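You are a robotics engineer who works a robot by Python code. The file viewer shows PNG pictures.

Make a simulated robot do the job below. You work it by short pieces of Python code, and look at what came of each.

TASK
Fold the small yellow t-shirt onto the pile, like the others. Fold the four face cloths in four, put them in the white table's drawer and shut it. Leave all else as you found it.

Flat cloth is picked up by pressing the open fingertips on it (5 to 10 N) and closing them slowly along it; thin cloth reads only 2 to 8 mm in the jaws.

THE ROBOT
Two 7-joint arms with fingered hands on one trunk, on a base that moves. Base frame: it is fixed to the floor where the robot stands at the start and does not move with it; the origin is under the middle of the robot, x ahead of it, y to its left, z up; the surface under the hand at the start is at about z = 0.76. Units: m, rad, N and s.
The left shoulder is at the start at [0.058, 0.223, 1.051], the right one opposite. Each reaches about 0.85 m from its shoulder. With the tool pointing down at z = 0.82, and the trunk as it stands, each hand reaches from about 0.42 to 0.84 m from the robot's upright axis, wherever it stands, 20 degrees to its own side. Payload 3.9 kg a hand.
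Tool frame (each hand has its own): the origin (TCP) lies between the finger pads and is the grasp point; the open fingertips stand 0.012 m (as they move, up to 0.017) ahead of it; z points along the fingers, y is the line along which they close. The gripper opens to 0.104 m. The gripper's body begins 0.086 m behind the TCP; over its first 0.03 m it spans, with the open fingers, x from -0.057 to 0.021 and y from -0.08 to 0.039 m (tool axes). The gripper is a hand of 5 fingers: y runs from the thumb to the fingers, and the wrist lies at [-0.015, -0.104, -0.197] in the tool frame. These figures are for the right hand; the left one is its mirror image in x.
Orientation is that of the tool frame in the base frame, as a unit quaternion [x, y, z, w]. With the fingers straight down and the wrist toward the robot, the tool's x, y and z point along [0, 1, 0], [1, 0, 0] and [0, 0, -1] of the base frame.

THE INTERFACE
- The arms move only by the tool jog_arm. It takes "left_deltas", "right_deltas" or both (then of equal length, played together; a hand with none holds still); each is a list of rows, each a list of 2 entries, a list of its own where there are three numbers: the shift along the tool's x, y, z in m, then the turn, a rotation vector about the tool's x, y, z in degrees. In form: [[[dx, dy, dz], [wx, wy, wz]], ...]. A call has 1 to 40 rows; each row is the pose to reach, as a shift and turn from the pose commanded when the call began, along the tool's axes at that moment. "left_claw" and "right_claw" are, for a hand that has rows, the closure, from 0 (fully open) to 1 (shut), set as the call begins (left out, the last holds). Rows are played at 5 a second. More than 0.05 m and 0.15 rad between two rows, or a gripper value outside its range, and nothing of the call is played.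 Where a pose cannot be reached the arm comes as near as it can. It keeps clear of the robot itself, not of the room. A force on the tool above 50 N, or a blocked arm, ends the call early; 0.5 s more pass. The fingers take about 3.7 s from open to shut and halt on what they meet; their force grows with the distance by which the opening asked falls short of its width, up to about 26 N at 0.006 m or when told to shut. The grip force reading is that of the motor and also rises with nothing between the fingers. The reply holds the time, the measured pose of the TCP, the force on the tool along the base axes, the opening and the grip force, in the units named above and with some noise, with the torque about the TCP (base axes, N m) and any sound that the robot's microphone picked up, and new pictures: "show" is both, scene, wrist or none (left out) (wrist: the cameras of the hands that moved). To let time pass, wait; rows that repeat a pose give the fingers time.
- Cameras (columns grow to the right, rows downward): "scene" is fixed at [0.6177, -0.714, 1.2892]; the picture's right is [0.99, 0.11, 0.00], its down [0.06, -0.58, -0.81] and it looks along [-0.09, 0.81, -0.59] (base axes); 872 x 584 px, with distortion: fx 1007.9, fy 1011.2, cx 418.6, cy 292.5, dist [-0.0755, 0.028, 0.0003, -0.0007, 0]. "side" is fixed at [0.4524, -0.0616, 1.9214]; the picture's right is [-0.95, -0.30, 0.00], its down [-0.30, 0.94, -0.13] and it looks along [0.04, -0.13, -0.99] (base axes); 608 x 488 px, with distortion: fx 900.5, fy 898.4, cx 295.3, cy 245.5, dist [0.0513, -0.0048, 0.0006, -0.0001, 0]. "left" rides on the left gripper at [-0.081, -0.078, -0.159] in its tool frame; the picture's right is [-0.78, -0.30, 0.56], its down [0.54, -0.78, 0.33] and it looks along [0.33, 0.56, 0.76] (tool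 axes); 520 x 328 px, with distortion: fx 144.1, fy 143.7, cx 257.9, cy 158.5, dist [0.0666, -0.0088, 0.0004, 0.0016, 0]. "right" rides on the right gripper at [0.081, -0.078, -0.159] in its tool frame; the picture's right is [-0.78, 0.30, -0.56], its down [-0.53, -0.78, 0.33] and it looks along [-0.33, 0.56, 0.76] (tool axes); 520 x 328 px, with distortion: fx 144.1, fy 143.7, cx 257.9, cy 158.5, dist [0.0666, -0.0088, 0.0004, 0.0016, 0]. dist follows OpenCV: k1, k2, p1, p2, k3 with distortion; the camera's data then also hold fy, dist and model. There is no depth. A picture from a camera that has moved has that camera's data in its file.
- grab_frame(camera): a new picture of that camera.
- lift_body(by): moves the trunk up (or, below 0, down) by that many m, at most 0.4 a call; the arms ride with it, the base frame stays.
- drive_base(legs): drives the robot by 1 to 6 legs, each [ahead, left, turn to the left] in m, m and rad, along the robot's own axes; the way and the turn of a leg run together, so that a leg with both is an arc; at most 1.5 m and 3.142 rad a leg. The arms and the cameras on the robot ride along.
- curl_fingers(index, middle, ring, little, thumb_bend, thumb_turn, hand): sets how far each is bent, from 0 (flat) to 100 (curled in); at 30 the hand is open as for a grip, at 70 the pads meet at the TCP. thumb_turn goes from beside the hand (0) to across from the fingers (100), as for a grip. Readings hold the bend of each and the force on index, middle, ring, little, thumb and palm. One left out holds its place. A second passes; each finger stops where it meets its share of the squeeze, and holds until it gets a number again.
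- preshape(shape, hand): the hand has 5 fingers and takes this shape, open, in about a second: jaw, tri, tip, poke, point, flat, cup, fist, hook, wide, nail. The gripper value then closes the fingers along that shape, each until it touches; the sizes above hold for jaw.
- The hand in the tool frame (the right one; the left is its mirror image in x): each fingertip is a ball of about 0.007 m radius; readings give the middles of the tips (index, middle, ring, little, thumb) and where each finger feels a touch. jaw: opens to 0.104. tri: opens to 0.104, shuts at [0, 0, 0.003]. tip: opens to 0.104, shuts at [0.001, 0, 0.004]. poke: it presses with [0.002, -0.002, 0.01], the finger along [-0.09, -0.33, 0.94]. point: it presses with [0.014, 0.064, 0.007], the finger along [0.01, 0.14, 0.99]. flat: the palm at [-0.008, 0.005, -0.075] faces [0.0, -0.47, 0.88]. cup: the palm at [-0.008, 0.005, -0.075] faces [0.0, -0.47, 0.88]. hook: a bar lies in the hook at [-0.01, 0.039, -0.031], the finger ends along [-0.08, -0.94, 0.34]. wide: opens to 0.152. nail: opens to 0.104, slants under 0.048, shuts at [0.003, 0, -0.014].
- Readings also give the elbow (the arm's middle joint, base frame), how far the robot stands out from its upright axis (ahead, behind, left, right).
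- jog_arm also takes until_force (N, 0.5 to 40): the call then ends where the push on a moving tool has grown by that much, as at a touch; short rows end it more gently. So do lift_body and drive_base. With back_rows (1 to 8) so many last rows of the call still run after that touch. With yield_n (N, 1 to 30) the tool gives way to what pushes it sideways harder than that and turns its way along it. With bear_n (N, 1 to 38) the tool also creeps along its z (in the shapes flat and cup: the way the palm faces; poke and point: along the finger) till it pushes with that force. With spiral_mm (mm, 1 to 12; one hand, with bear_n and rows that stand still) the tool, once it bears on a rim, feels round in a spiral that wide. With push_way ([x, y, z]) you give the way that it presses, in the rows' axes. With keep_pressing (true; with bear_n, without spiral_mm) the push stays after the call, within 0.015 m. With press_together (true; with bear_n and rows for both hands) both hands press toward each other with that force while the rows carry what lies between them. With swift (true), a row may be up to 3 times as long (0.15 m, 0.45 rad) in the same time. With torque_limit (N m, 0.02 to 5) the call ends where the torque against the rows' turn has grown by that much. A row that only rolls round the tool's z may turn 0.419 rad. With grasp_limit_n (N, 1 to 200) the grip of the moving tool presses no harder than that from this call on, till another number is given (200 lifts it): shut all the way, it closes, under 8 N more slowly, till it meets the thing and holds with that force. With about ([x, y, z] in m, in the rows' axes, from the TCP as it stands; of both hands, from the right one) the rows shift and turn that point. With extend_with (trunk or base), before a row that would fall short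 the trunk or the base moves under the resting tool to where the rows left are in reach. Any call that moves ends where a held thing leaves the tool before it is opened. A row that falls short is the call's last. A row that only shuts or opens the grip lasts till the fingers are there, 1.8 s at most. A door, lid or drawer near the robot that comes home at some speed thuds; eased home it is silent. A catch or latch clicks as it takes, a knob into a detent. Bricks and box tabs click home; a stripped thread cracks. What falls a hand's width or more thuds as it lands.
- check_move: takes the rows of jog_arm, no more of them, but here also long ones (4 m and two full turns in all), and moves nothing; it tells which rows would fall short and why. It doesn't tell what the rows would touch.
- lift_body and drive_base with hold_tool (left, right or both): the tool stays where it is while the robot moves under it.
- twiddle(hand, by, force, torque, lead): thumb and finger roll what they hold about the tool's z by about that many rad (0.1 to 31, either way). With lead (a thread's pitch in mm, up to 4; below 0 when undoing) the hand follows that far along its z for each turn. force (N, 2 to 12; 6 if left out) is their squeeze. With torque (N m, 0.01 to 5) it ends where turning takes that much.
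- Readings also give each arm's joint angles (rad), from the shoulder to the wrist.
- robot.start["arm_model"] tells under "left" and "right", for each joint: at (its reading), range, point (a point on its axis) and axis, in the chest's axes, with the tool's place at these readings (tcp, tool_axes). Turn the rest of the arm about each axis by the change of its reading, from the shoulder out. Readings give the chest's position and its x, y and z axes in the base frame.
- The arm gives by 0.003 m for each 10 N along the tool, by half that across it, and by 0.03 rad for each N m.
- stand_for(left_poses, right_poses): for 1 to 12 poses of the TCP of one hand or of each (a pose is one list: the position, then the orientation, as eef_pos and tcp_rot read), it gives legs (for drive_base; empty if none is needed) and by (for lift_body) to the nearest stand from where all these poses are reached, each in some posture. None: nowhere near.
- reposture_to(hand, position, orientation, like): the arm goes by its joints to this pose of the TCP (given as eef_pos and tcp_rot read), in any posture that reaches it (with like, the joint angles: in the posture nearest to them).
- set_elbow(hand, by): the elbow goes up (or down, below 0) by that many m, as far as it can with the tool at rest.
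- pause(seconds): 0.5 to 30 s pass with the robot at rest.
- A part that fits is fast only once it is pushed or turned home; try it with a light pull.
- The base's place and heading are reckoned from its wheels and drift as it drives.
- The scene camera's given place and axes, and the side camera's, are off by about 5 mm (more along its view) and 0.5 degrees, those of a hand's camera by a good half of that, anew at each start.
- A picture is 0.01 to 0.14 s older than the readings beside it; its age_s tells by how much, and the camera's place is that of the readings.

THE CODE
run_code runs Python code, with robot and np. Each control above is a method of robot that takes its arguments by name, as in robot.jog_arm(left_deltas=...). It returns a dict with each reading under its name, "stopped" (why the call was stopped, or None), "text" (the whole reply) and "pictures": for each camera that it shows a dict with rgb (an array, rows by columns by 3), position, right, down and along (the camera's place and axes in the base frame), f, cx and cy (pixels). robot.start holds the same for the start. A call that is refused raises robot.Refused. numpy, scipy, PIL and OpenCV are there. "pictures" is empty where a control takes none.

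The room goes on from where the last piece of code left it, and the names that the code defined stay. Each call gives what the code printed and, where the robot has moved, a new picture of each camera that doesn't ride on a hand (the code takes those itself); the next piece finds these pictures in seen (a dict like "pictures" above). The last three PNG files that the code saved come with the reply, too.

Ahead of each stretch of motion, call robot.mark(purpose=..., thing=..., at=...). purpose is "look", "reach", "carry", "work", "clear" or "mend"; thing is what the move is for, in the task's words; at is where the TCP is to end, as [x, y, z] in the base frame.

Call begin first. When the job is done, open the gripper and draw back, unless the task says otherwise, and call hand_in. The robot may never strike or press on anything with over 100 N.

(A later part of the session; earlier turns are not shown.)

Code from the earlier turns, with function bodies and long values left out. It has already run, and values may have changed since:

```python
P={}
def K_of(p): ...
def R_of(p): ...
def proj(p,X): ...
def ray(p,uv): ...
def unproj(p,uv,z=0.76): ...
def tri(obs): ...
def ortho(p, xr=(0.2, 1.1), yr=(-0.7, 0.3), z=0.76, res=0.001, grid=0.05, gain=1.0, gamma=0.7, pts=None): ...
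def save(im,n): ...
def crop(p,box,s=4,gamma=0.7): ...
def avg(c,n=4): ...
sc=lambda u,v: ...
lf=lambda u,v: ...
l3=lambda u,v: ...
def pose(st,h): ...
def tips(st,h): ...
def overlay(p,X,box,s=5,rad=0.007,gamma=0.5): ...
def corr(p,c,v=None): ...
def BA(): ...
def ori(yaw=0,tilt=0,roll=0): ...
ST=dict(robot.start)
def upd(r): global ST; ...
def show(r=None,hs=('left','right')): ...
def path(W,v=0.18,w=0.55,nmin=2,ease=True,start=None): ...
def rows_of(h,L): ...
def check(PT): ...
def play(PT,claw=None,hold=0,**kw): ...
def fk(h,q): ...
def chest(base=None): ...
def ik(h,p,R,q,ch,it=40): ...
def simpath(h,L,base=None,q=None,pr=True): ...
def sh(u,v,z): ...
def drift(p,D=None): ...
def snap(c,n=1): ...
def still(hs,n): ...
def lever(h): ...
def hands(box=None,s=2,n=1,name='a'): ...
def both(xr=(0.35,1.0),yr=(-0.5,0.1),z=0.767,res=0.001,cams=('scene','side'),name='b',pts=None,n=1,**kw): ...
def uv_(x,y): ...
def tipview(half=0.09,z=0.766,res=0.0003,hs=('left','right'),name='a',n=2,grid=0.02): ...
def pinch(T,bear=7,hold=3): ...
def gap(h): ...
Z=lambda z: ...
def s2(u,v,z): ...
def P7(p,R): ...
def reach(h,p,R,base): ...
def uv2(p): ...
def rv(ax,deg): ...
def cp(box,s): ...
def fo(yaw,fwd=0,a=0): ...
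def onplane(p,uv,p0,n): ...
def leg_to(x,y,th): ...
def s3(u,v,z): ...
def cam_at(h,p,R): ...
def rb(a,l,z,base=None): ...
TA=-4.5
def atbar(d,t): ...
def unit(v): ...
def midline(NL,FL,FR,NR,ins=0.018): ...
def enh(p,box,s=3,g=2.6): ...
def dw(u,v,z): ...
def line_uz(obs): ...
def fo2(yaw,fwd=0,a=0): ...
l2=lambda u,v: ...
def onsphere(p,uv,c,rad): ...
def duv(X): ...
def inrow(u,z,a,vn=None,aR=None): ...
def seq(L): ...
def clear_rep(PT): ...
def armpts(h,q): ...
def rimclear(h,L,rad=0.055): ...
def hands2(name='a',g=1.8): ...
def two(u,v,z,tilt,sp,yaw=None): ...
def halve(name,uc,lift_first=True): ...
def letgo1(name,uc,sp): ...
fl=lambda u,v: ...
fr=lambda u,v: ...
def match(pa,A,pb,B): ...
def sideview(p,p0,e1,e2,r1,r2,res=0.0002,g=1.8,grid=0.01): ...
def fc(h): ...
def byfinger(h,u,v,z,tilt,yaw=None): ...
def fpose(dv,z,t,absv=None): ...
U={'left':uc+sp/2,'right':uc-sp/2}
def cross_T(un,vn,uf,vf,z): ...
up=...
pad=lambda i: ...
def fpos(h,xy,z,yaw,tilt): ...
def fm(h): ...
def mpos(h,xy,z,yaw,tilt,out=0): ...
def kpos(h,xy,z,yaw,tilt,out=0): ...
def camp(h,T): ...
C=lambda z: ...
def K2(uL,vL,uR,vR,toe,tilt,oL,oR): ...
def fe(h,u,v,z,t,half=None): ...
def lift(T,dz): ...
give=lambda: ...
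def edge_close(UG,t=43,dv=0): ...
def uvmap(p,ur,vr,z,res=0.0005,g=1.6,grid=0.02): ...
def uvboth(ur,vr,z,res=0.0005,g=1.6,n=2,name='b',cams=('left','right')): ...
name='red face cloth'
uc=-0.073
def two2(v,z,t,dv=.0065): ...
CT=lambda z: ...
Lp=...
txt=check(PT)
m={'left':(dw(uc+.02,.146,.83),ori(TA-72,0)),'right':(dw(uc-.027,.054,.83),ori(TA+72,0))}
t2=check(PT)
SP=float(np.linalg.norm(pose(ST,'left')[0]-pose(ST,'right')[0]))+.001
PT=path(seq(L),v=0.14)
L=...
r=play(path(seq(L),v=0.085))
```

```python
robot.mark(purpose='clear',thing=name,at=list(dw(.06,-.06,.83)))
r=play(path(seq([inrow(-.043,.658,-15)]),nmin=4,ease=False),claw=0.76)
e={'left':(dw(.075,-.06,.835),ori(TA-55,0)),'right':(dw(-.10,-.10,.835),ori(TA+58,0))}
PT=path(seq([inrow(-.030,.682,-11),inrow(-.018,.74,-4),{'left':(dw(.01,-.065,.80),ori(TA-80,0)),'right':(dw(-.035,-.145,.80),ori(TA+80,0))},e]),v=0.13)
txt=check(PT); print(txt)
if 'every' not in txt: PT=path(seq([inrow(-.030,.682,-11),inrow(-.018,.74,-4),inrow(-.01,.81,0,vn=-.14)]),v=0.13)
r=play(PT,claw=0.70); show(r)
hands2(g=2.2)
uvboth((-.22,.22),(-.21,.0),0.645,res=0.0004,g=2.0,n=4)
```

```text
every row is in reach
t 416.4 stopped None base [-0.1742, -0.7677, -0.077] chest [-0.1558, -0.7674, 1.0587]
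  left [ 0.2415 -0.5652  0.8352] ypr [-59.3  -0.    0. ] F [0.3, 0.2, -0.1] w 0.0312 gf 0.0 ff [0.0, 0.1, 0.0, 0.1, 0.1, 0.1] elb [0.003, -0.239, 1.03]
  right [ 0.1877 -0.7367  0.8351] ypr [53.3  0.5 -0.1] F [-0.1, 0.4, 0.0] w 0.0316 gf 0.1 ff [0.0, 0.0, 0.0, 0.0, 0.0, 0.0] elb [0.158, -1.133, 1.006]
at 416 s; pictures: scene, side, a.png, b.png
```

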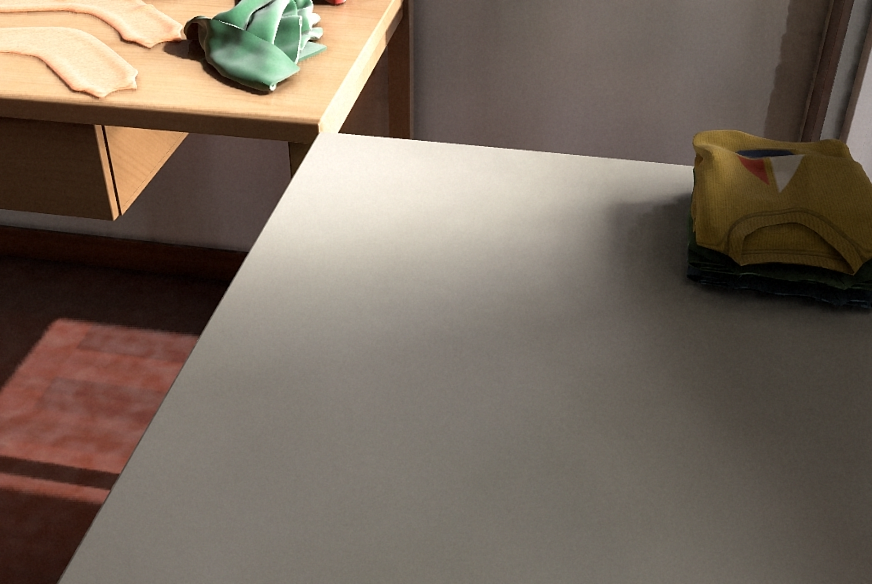

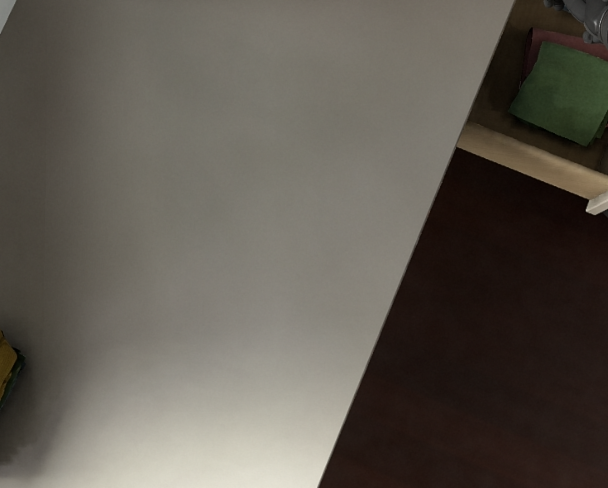

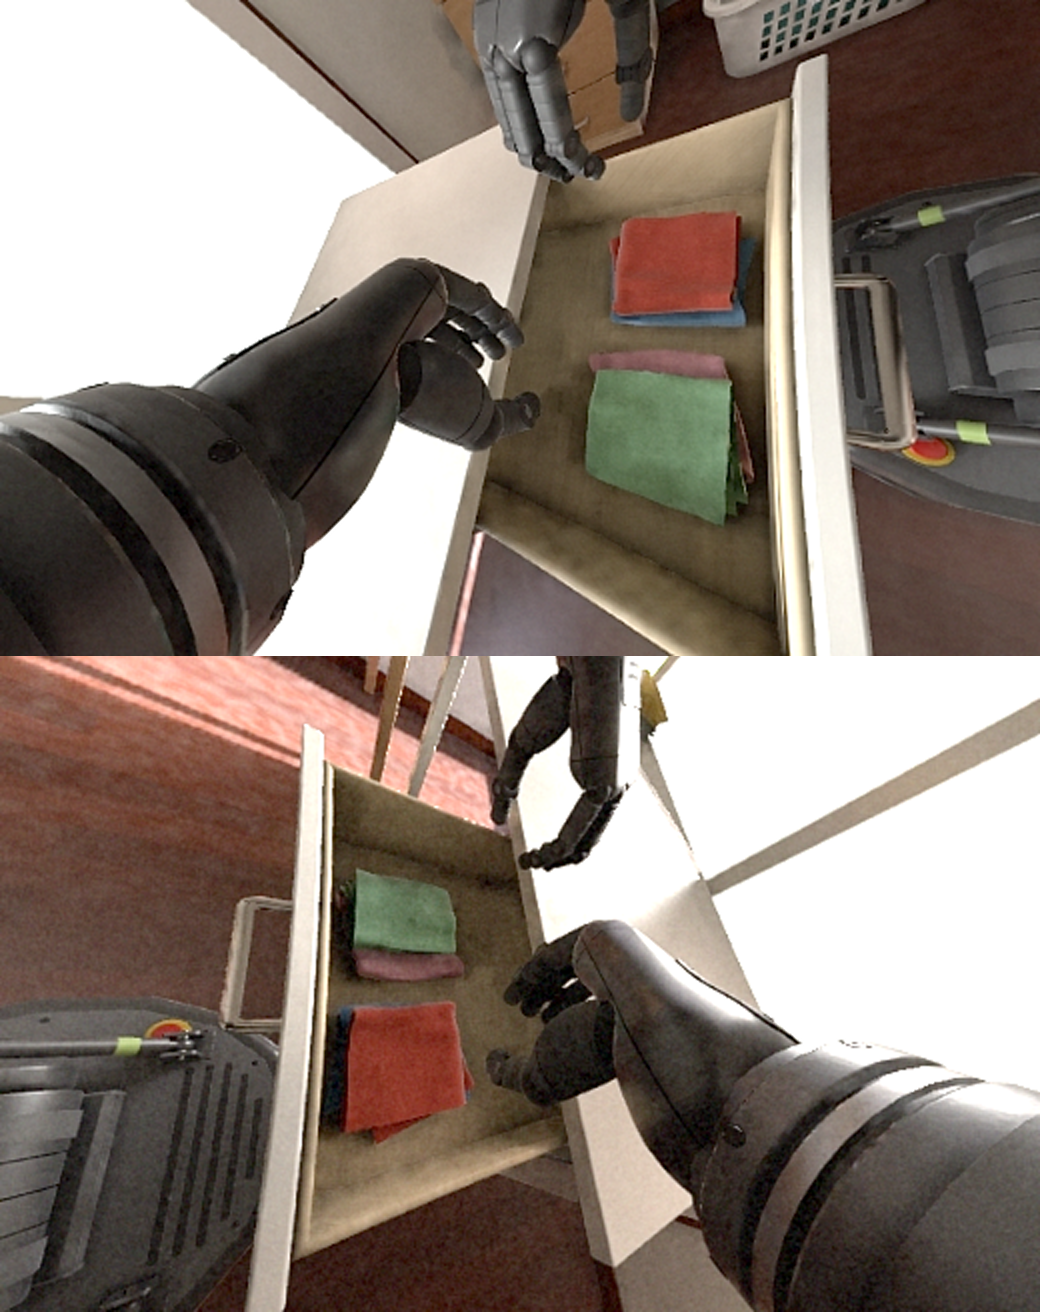

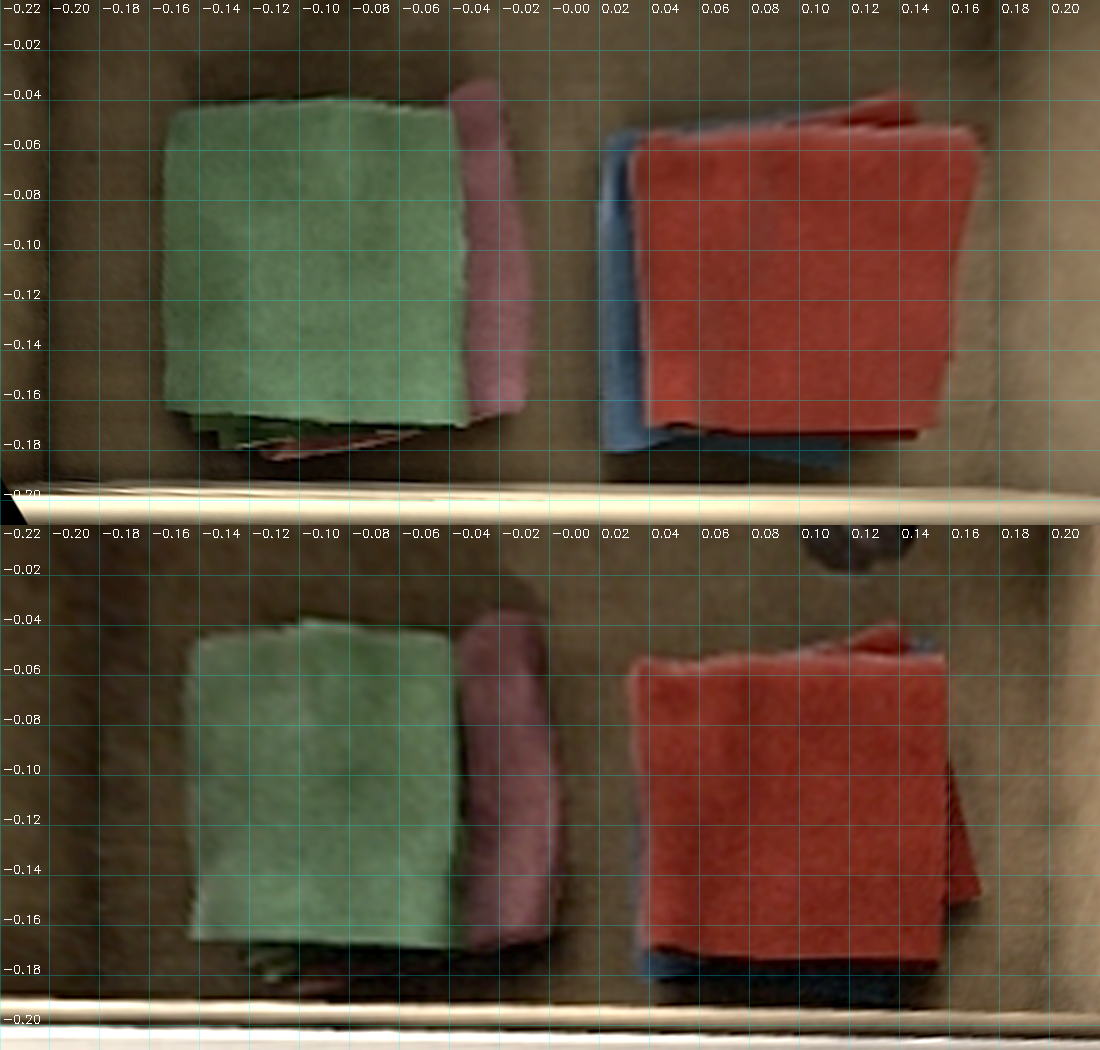

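```python
name="white table's drawer"
robot.mark(purpose='reach',thing=name,at=list(dw(.095,-.26,.692)))
r=upd(robot.drive_base(legs=[[-0.19,0,0]])); show(r)
hands2(g=1.8)
def pushp(v,u=0.0,z=0.662,t=62): return (dw(u,v,z),ori(TA,t))
rest=(rb(0.40,-0.20,0.86),ori(TA+20,15))
W={'left':[(dw(.10,-.285,.79),ori(TA-25,35)),pushp(-.262,.10,.69)],'right':[(rb(0.385,-0.08,0.85),ori(TA+36,8)),rest]}
PT=path(W); print(check(PT))
print(check(path({'left':W['left']+[pushp(.02,.10,.69)]})))
simpath('left',W['left']+[pushp(-.12,.10,.69),pushp(.02,.10,.69)])
```

```text
t 418.4 stopped None base [-0.3647, -0.7536, -0.077] chest [-0.3458, -0.7518, 1.0588]
  left [ 0.0516 -0.5505  0.8359] ypr [-59.5  -0.    0. ] F [0.2, 0.4, 0.0] w 0.0312 gf 0.1 ff [0.0, 0.0, 0.0, 0.1, 0.0, 0.1] elb [-0.186, -0.223, 1.03]
  right [-0.0026 -0.7214  0.8353] ypr [53.3  0.5 -0.2] F [-0.1, 0.4, 0.1] w 0.0316 gf 0.0 ff [0.0, 0.0, 0.0, 0.0, 0.0, 0.0] elb [-0.031, -1.117, 1.006]
right hand would fall short: row 10, 11, 12, 13, 14, 15, 16 (row 10: joint 4 at its end (1 is at the shoulder); short by 0.01 m and 0.035 rad; the last pose is in reach with the trunk moved by 0.05 m; with extend_with the robot looks for a place from which the rows are in reach)
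every row is in reach
left [ 0.02  -0.522  0.79 ] err 0.000 q [ 1.95  1.82 -2.54  2.47 -0.83 -0.37  1.86] elb [-0.33 -0.21  1.02]
left [ 0.043 -0.524  0.69 ] err 0.000 q [ 0.84  1.01 -2.06  1.98 -1.34 -1.7   2.26] elb [-0.16 -0.27  0.9 ]
left [ 0.184 -0.535  0.69 ] err 0.000 q [ 0.93  0.92 -1.79  1.72 -1.17 -1.36  2.33] elb [-0.13 -0.3   0.89]
left [ 0.324 -0.546  0.69 ] err 0.000 q [ 1.01  0.69 -1.62  1.25 -1.15 -1.04  2.47] elb [-0.08 -0.35  0.88]
at 418 s; pictures: scene, side, a.png
```

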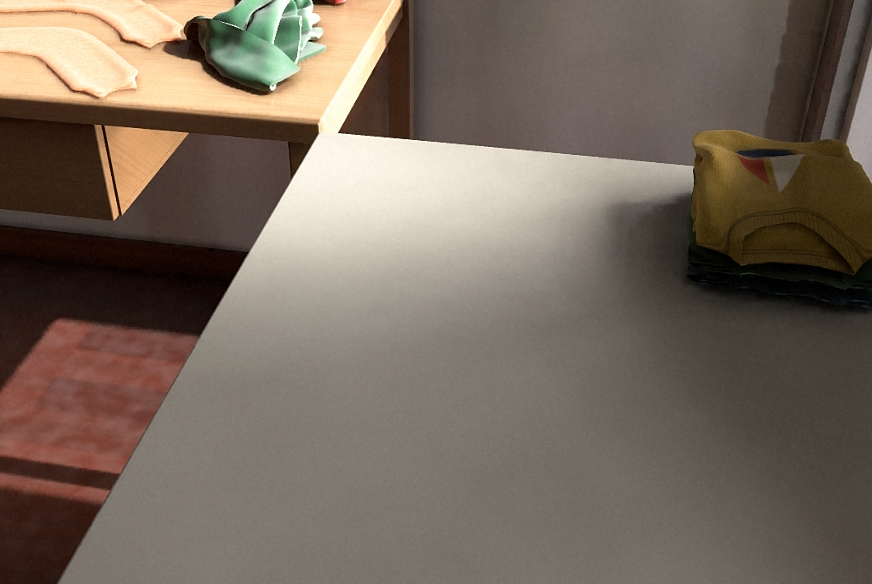

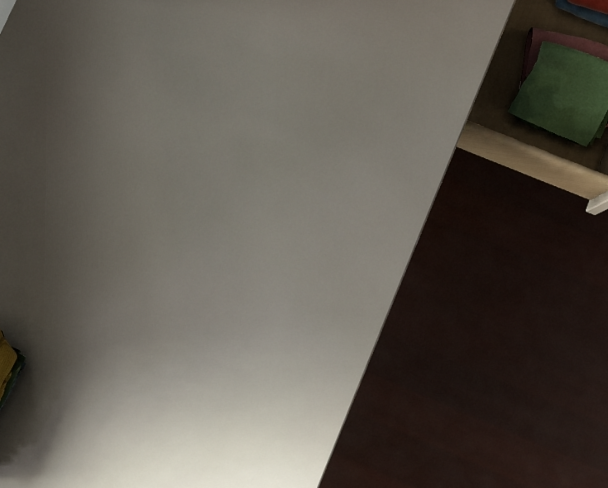

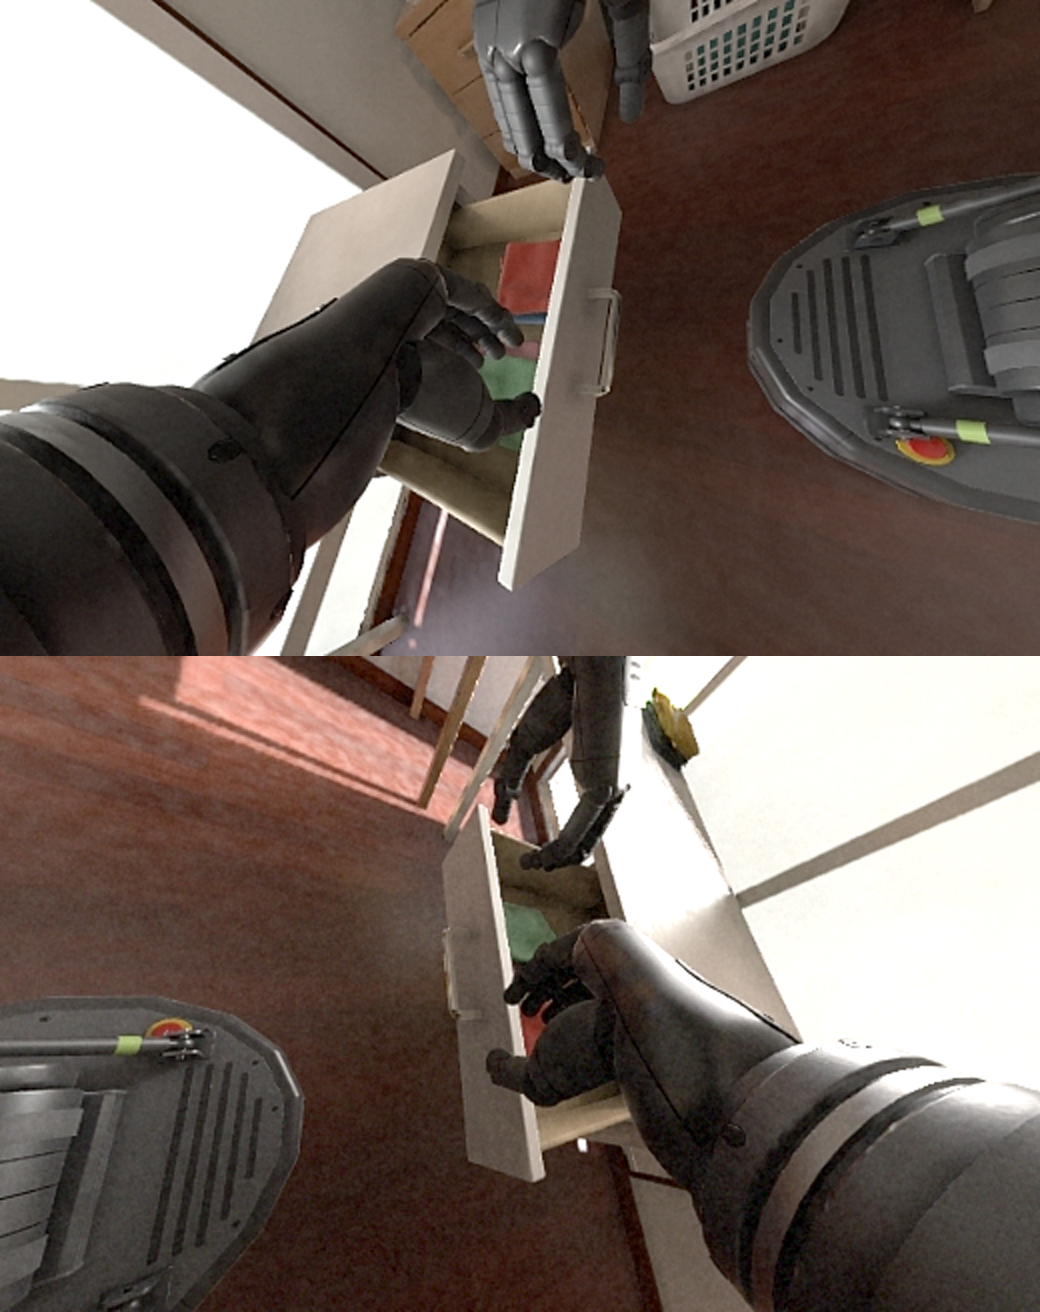

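```python
print(duv(unproj(P['left'],np.array([[256,295.],[272,200.],[286,130]]),0.729)), duv(unproj(P['left'],np.array([[303,196.],[309,148.]]),0.662)))
def pushp(v,u=0.095,z=0.688,t=60): return (dw(u,v,z),ori(TA,t))
W={'left':[(dw(.09,-.275,.775),ori(TA-38,16)),(dw(.095,-.28,.72),ori(TA-16,38)),pushp(-.252)]}
PT=path(W,v=0.15); txt=check(PT); print(txt)
hp=np.array([[x,y,z] for x in(-.02,.055) for y,z in[(.02,.008),(.04,-.02),(.045,-.05),(.04,-.086),(-.02,.008),(-.06,-.05)]])
def panel_d(p,R):
    q=duv(p+R.apply(hp)); return np.min(np.hypot(np.maximum(-.226-q[:,1],0),np.maximum(q[:,2]-.729,0)))
print([round(panel_d(*x),3) for x in PT['left']])
q=duv(pushp(.016)[0]+pushp(.016)[1].apply(hp)); print(q[:6])
full=path({'left':W['left']+[pushp(-.12),pushp(.025)]}); t2=check(full); print(t2)
if 'every' in txt and 'every' in t2 and min(panel_d(*x) for x in PT['left'])>0.008:
    r=play(PT,claw=0.93); show(r,['left']); print(duv(tips(ST,'left')))
    hands2(g=1.8)
```

```text
[[ 0.239 -0.215  0.729]
 [ 0.089 -0.217  0.729]
 [-0.067 -0.222  0.729]] [[ 0.066 -0.254  0.662]
 [-0.05  -0.255  0.662]]
every row is in reach
[np.float64(0.092), np.float64(0.078), np.float64(0.062), np.float64(0.049), np.float64(0.04), np.float64(0.03), np.float64(0.022), np.float64(0.016), np.float64(0.016), np.float64(0.02), np.float64(0.021), np.float64(0.018), np.float64(0.015), np.float64(0.011), np.float64(0.009)]
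[[ 0.075  0.033  0.701]
 [ 0.075  0.019  0.733]
 [ 0.075 -0.005  0.752]
 [ 0.075 -0.038  0.766]
 [ 0.075  0.013  0.667]
 [ 0.075 -0.057  0.661]]
every row is in reach
t 422.0 stopped None base [-0.3648, -0.7536, -0.077] chest [-0.3454, -0.7521, 1.0589]
  left [ 0.0525 -0.53    0.6879] ypr [-4.  60.1 -0.5] F [0.0, 0.4, 0.2] w 0.0058 gf 0.0 ff [0.1, 0.1, 0.0, 0.0, 0.0, 0.0] elb [-0.161, -0.274, 0.9]
[[ 0.089 -0.243  0.695]
 [ 0.106 -0.242  0.696]
 [ 0.123 -0.246  0.697]
 [ 0.138 -0.256  0.705]
 [ 0.095 -0.255  0.676]]
at 422 s; pictures: scene, side, a.png
```

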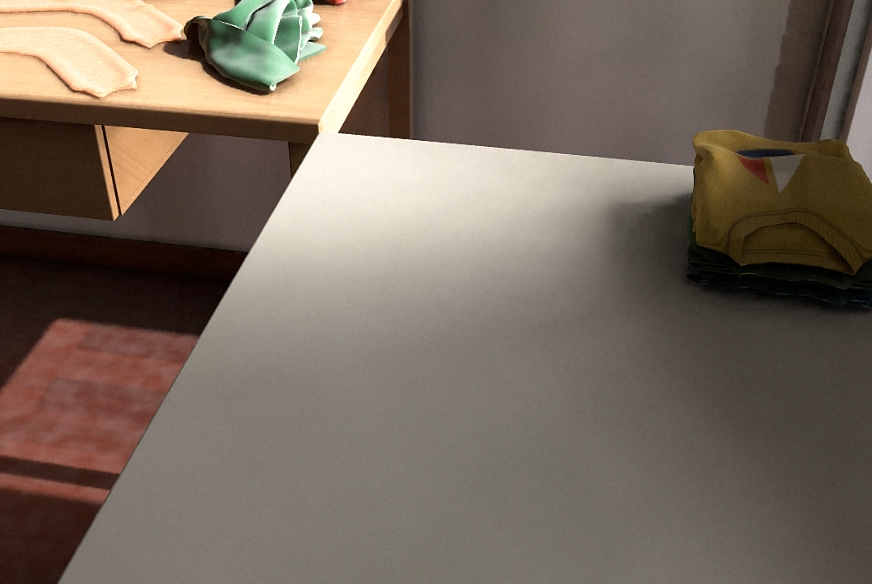

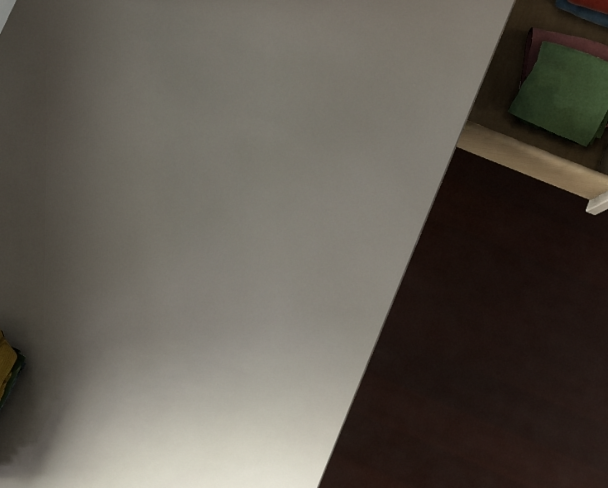

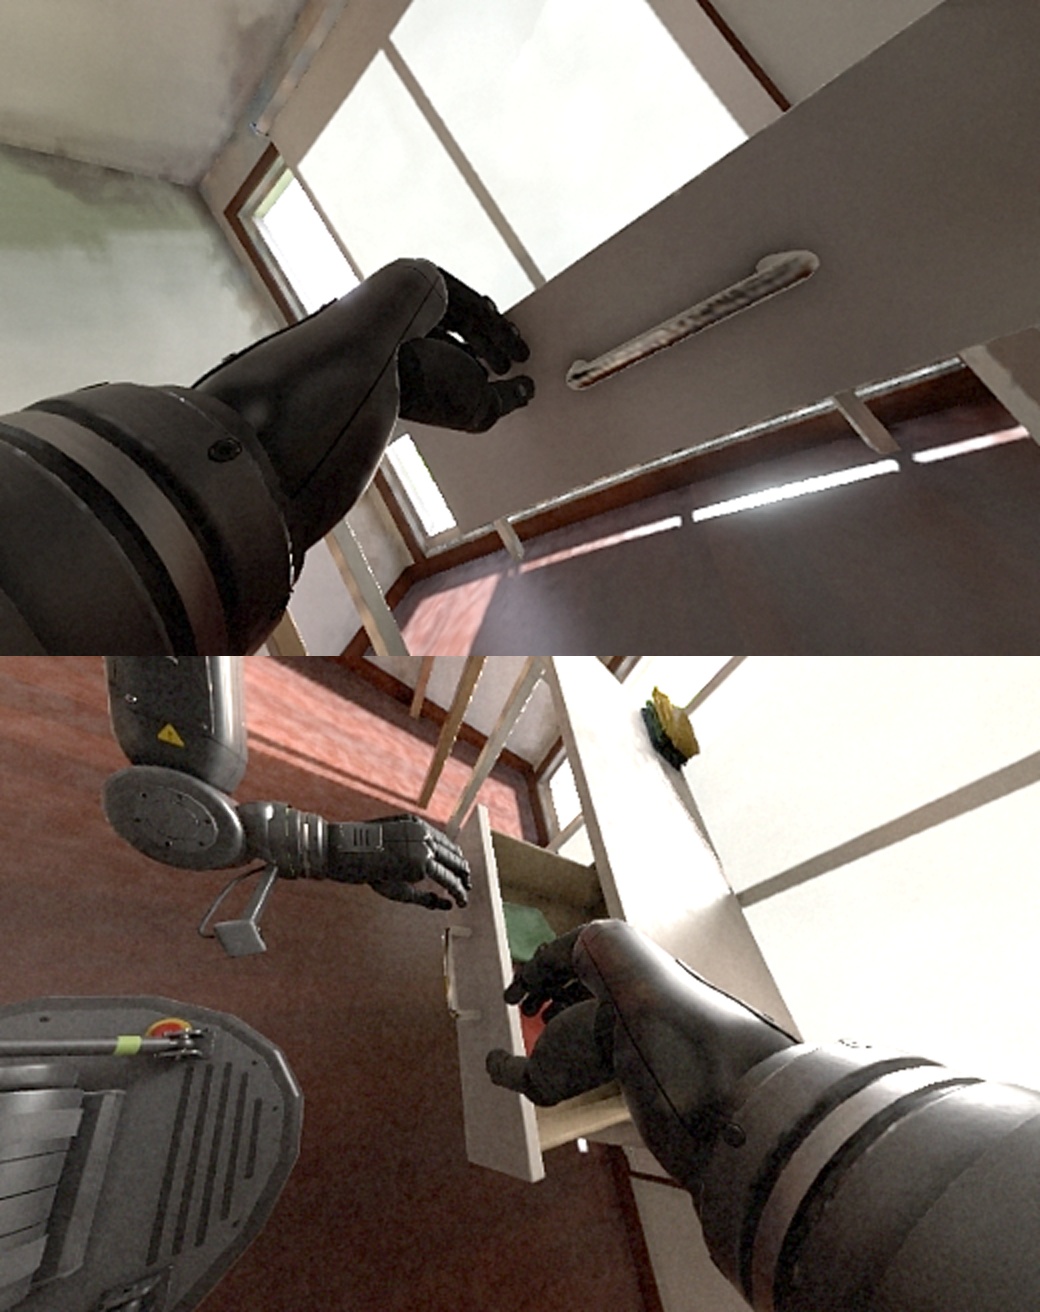

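```python
pp=lambda v:pushp(v,.10,.67,64)
robot.mark(purpose='work',thing=name+' (shut it)',at=list(pp(.017)[0]))
A=path({'left':[pp(-.238)]},v=0.06,ease=False,nmin=3)['left']
vs=np.r_[-.233,-.226,-.216,np.arange(-.202,-.03,.017),-.019,-.011,-.006]
PT={'left':A+[pp(v) for v in vs]}
r=play(PT); show(r,['left']); print(duv(pose(ST,'left')[0]))
if not r['stopped']:
    r=play({'left':[pp(v) for v in np.arange(-.003,.034,.003)]},until_force=10); show(r,['left']); print(duv(pose(ST,'left')[0])); print(r['text'][:600])
hands2(g=1.8)
```

```text
t 426.4 stopped None base [-0.3648, -0.7536, -0.077] chest [-0.3458, -0.7526, 1.0588]
  left [ 0.2943 -0.5461  0.6685] ypr [-5.3 63.8  0.5] F [-9.0, -0.4, 0.5] w 0.0076 gf 0.0 ff [6.6, 2.5, 0.0, 0.0, 0.0, 0.0] elb [-0.072, -0.359, 0.88]
[[ 0.098 -0.009  0.668]]
t 429.4 stopped stopped in row 12 (left hand): the force on the tool changed by as much as was asked; the commanded pose now lies on the row's line, as far along as the tool got base [-0.3647, -0.7536, -0.077] chest [-0.3456, -0.7523, 1.0587]
  left [ 0.3222 -0.5466  0.6684] ypr [-5.2 64.   0.4] F [-10.0, 0.0, -1.0] w 0.0062 gf 0.1 ff [10.5, 0.0, 0.0, 0.1, 0.1, 0.0] elb [-0.063, -0.375, 0.877]
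  >> heard: thud
  >> stopped in row 12 (left hand): the force on the tool changed by as much as was asked; the commanded pose now lies on the row's line, as far along as the tool got
[[0.1   0.018 0.668]]
time: 429.4
left_eef_pos: [0.3222, -0.5466, 0.6684]
left_tcp_rot: [0.625, 0.574, 0.36, 0.389]
left_contact_force: [-10.0, 0.0, -1.0]
left_ft_torque: [0.04, 0.04, -0.23]
left_grip_width: 0.0062
left_gripper_force: 0.1
left_shape: jaw
left_bend: [66.0, 66.0, 68.0, 67.0, 68.0, 100.0]
left_finger forces: [10.5, 0.0, 0.0, 0.1, 0.1, 0.0]
left_fingertips: [[-0.0063, 0.0107, 0.0041], [0.0114, 0.0114, 0.0043], [0.0282, 0.0112, 0.0005], [0.0432, 0.0132, -0.0122], [-0.0003, -0.0123, 0.0029]]
left_touch: [[-0.0081, 0.0133, 0.012], -, -, -, -]
left_joint angles: [1.061, 0.628, -1.792, 1.14, -1.134, -1.154,
at 429 s; pictures: scene, side, a.png
```

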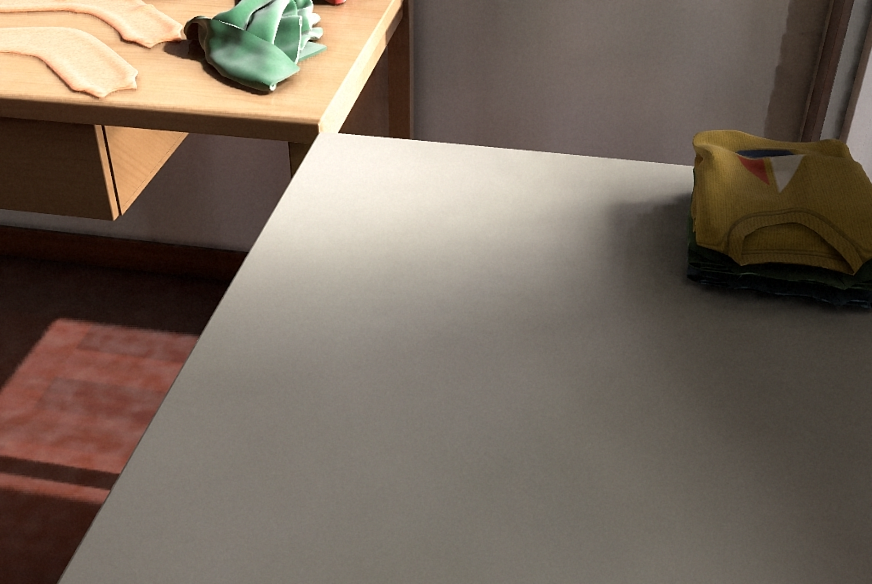

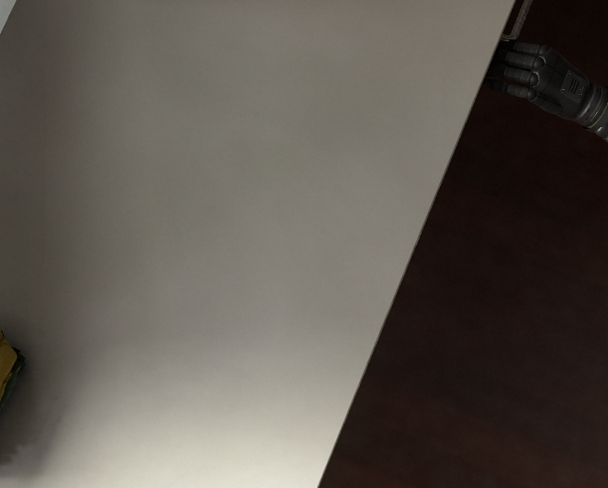

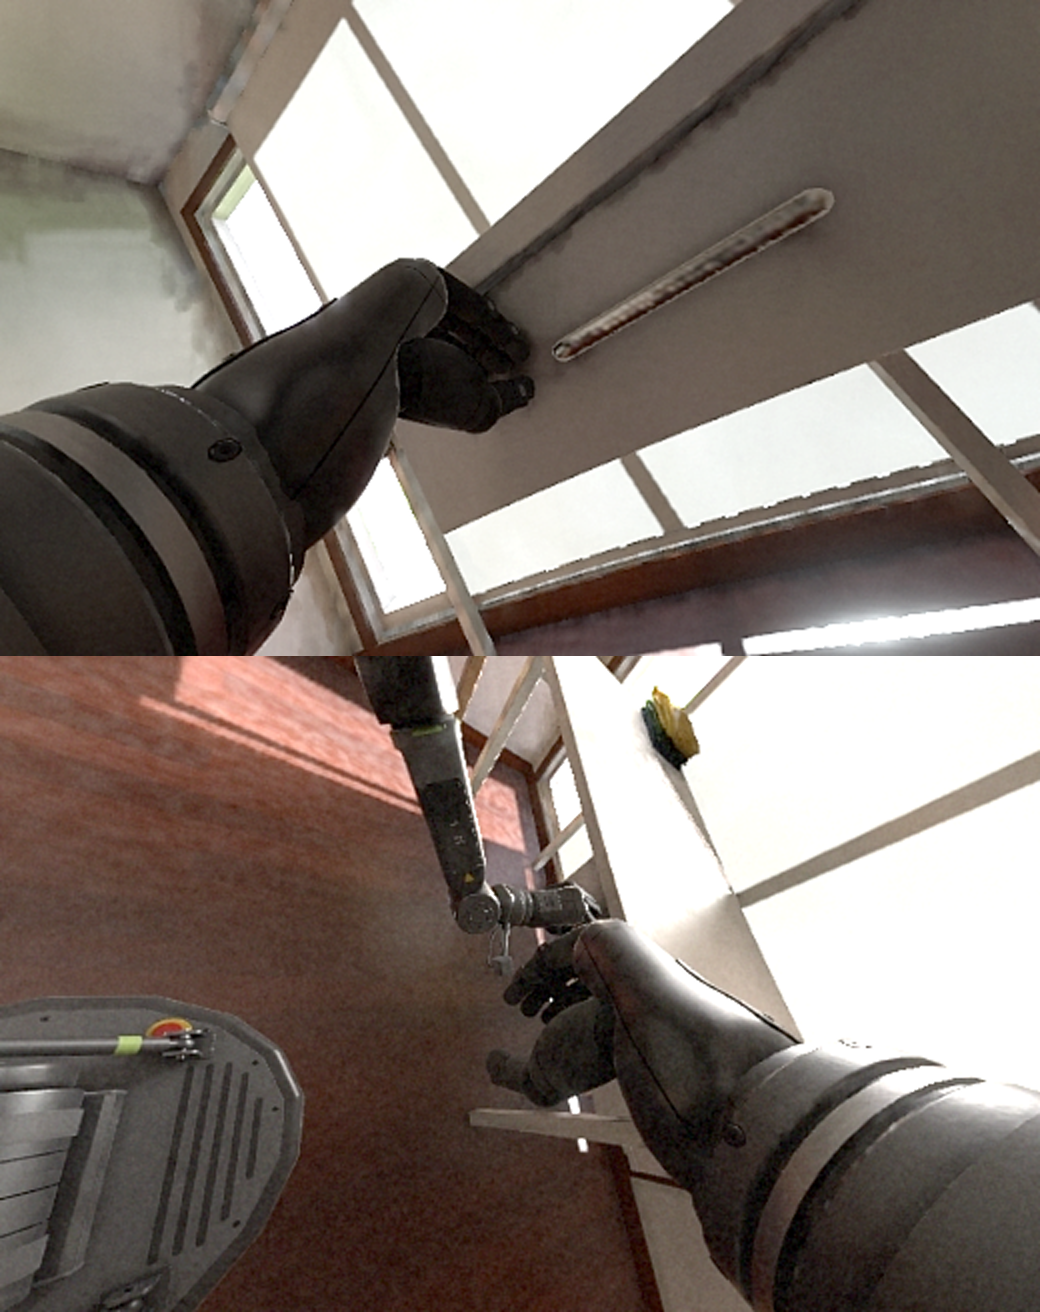

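```python
e=(dw(.10,-.20,.74),ori(TA-8,48))
robot.mark(purpose='clear',thing=name,at=list(e[0]))
r=play(path({'left':[pp(-.025)]},v=0.12,ease=False))
cr=pose(ST,'right')
PT=path({'left':[(dw(.10,-.10,.685),ori(TA-2,60)),e],'right':[cr,cr]},v=0.12,ease=False); txt=check(PT); print(txt)
r=play(PT,claw=0.0,hold=4); show(r)
hands2(g=1.8)
P['side']=snap('side',8)
s0=robot.start['pictures']['side']
save(np.hstack([enh(s0,(470,0,570,80),s=7,g=2.2),enh(P['side'],(470,0,570,80),s=7,g=2.2)]),'b')
P['scene']=snap('scene',6); c0_=robot.start['pictures']['scene']
save(np.vstack([crop(c0_,(0,0,872,400),1),crop(P['scene'],(0,0,872,400),1)]),'c')
```

```text
every row is in reach
t 433.1 stopped None base [-0.3648, -0.7536, -0.077] chest [-0.3452, -0.7519, 1.0582]
  left [ 0.1047 -0.5289  0.7401] ypr [-12.1  48.5  -0.3] F [0.6, 0.4, 0.4] w 0.0978 gf 0.1 ff [0.0, 0.1, 0.1, 0.1, 0.1, 0.0] elb [-0.177, -0.236, 0.974]
  right [-0.002  -0.7216  0.8349] ypr [53.3  0.4 -0.1] F [-0.3, 0.2, -0.1] w 0.1038 gf 0.0 ff [0.0, 0.0, 0.0, 0.1, 0.0, 0.1] elb [-0.031, -1.117, 1.006]
at 441 s; pictures: scene, side, a.png, b.png, c.png
```

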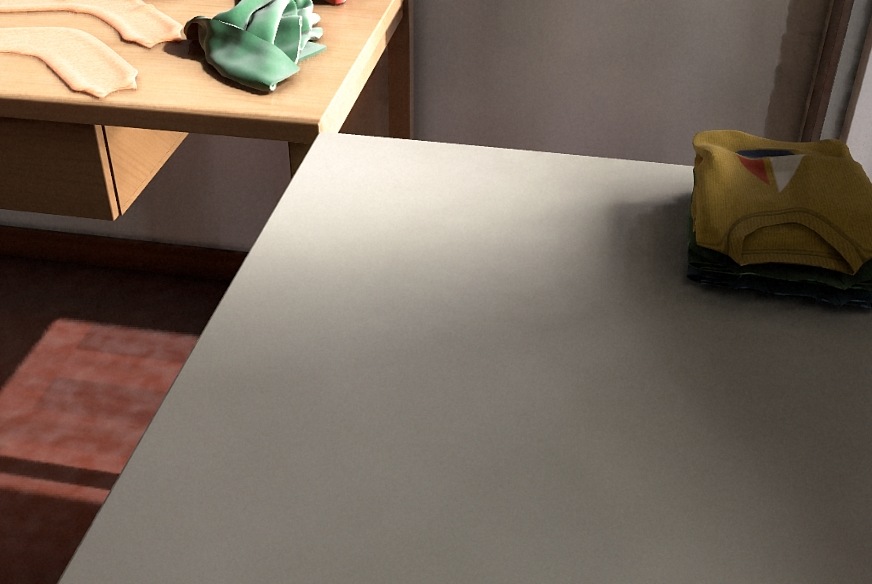

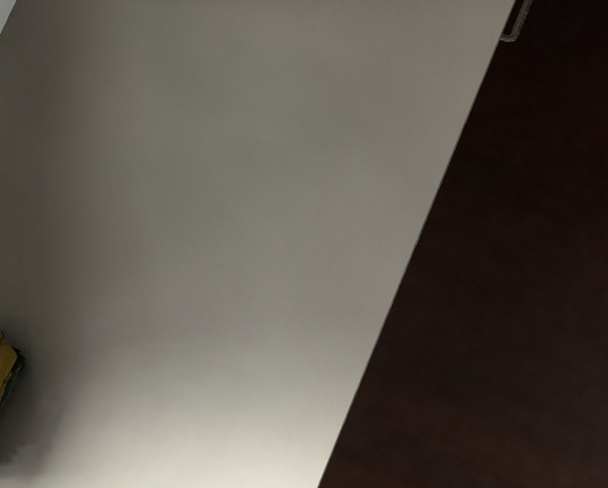

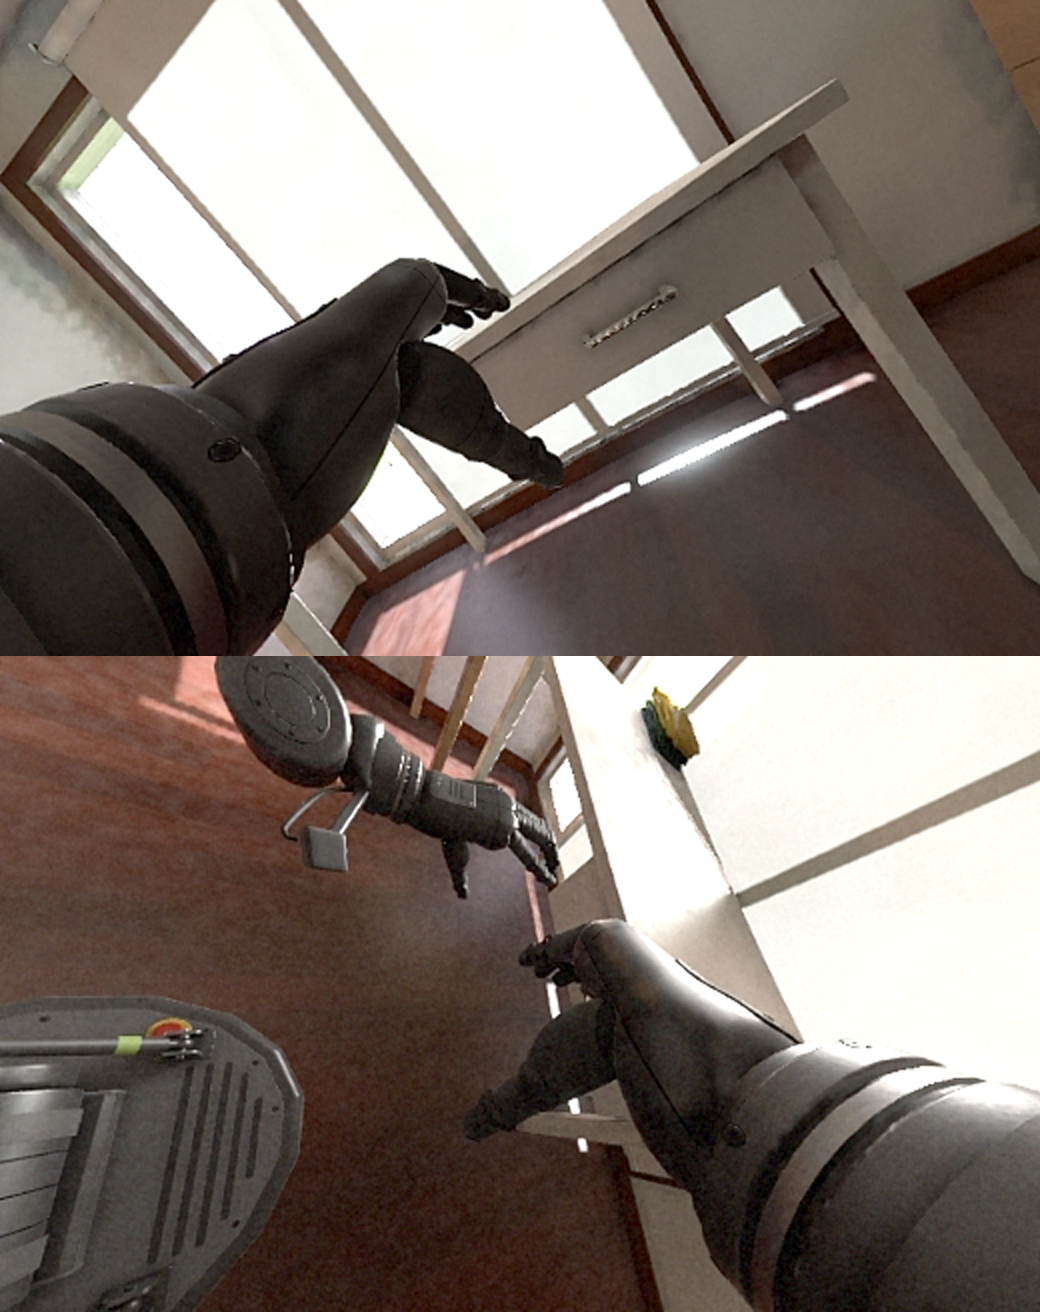

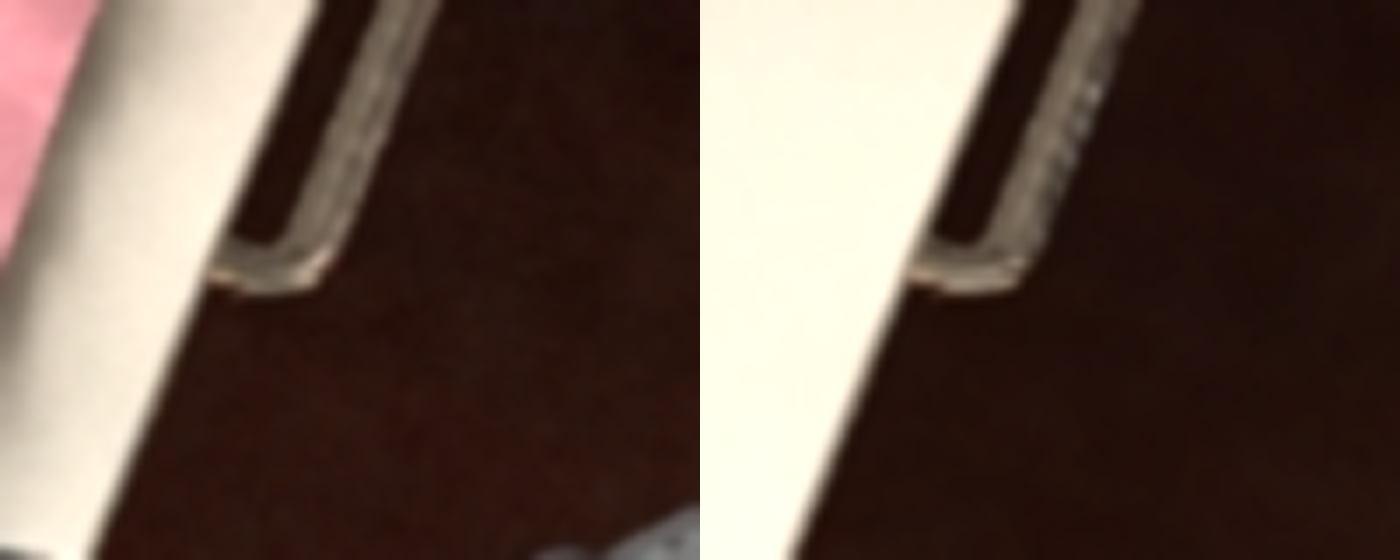

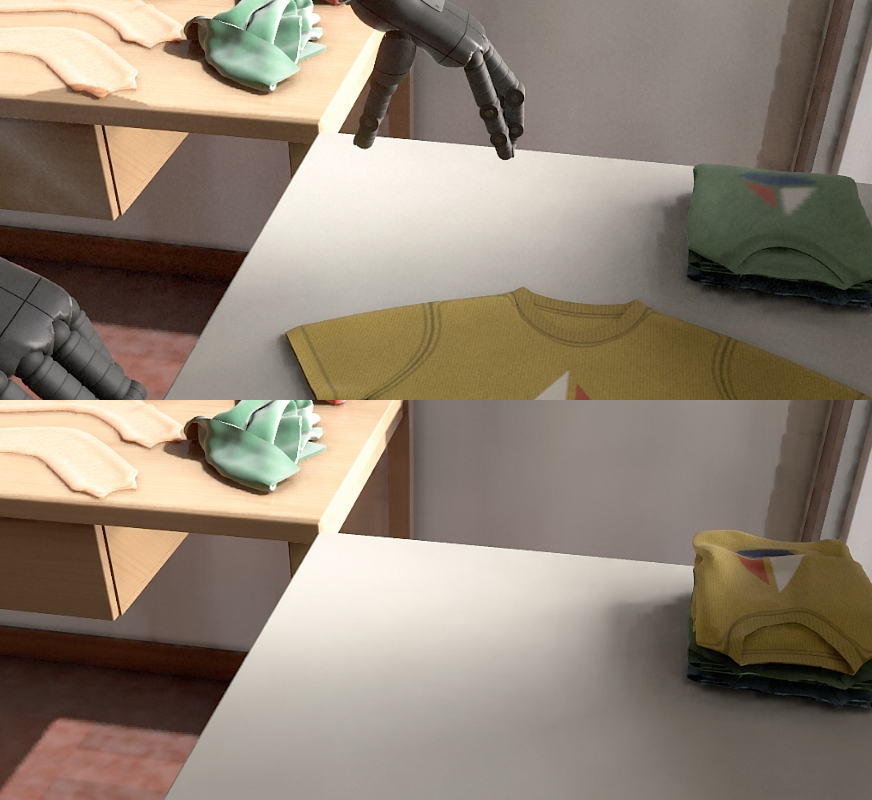

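Request:
hand_in()

```text
Handed in.
```

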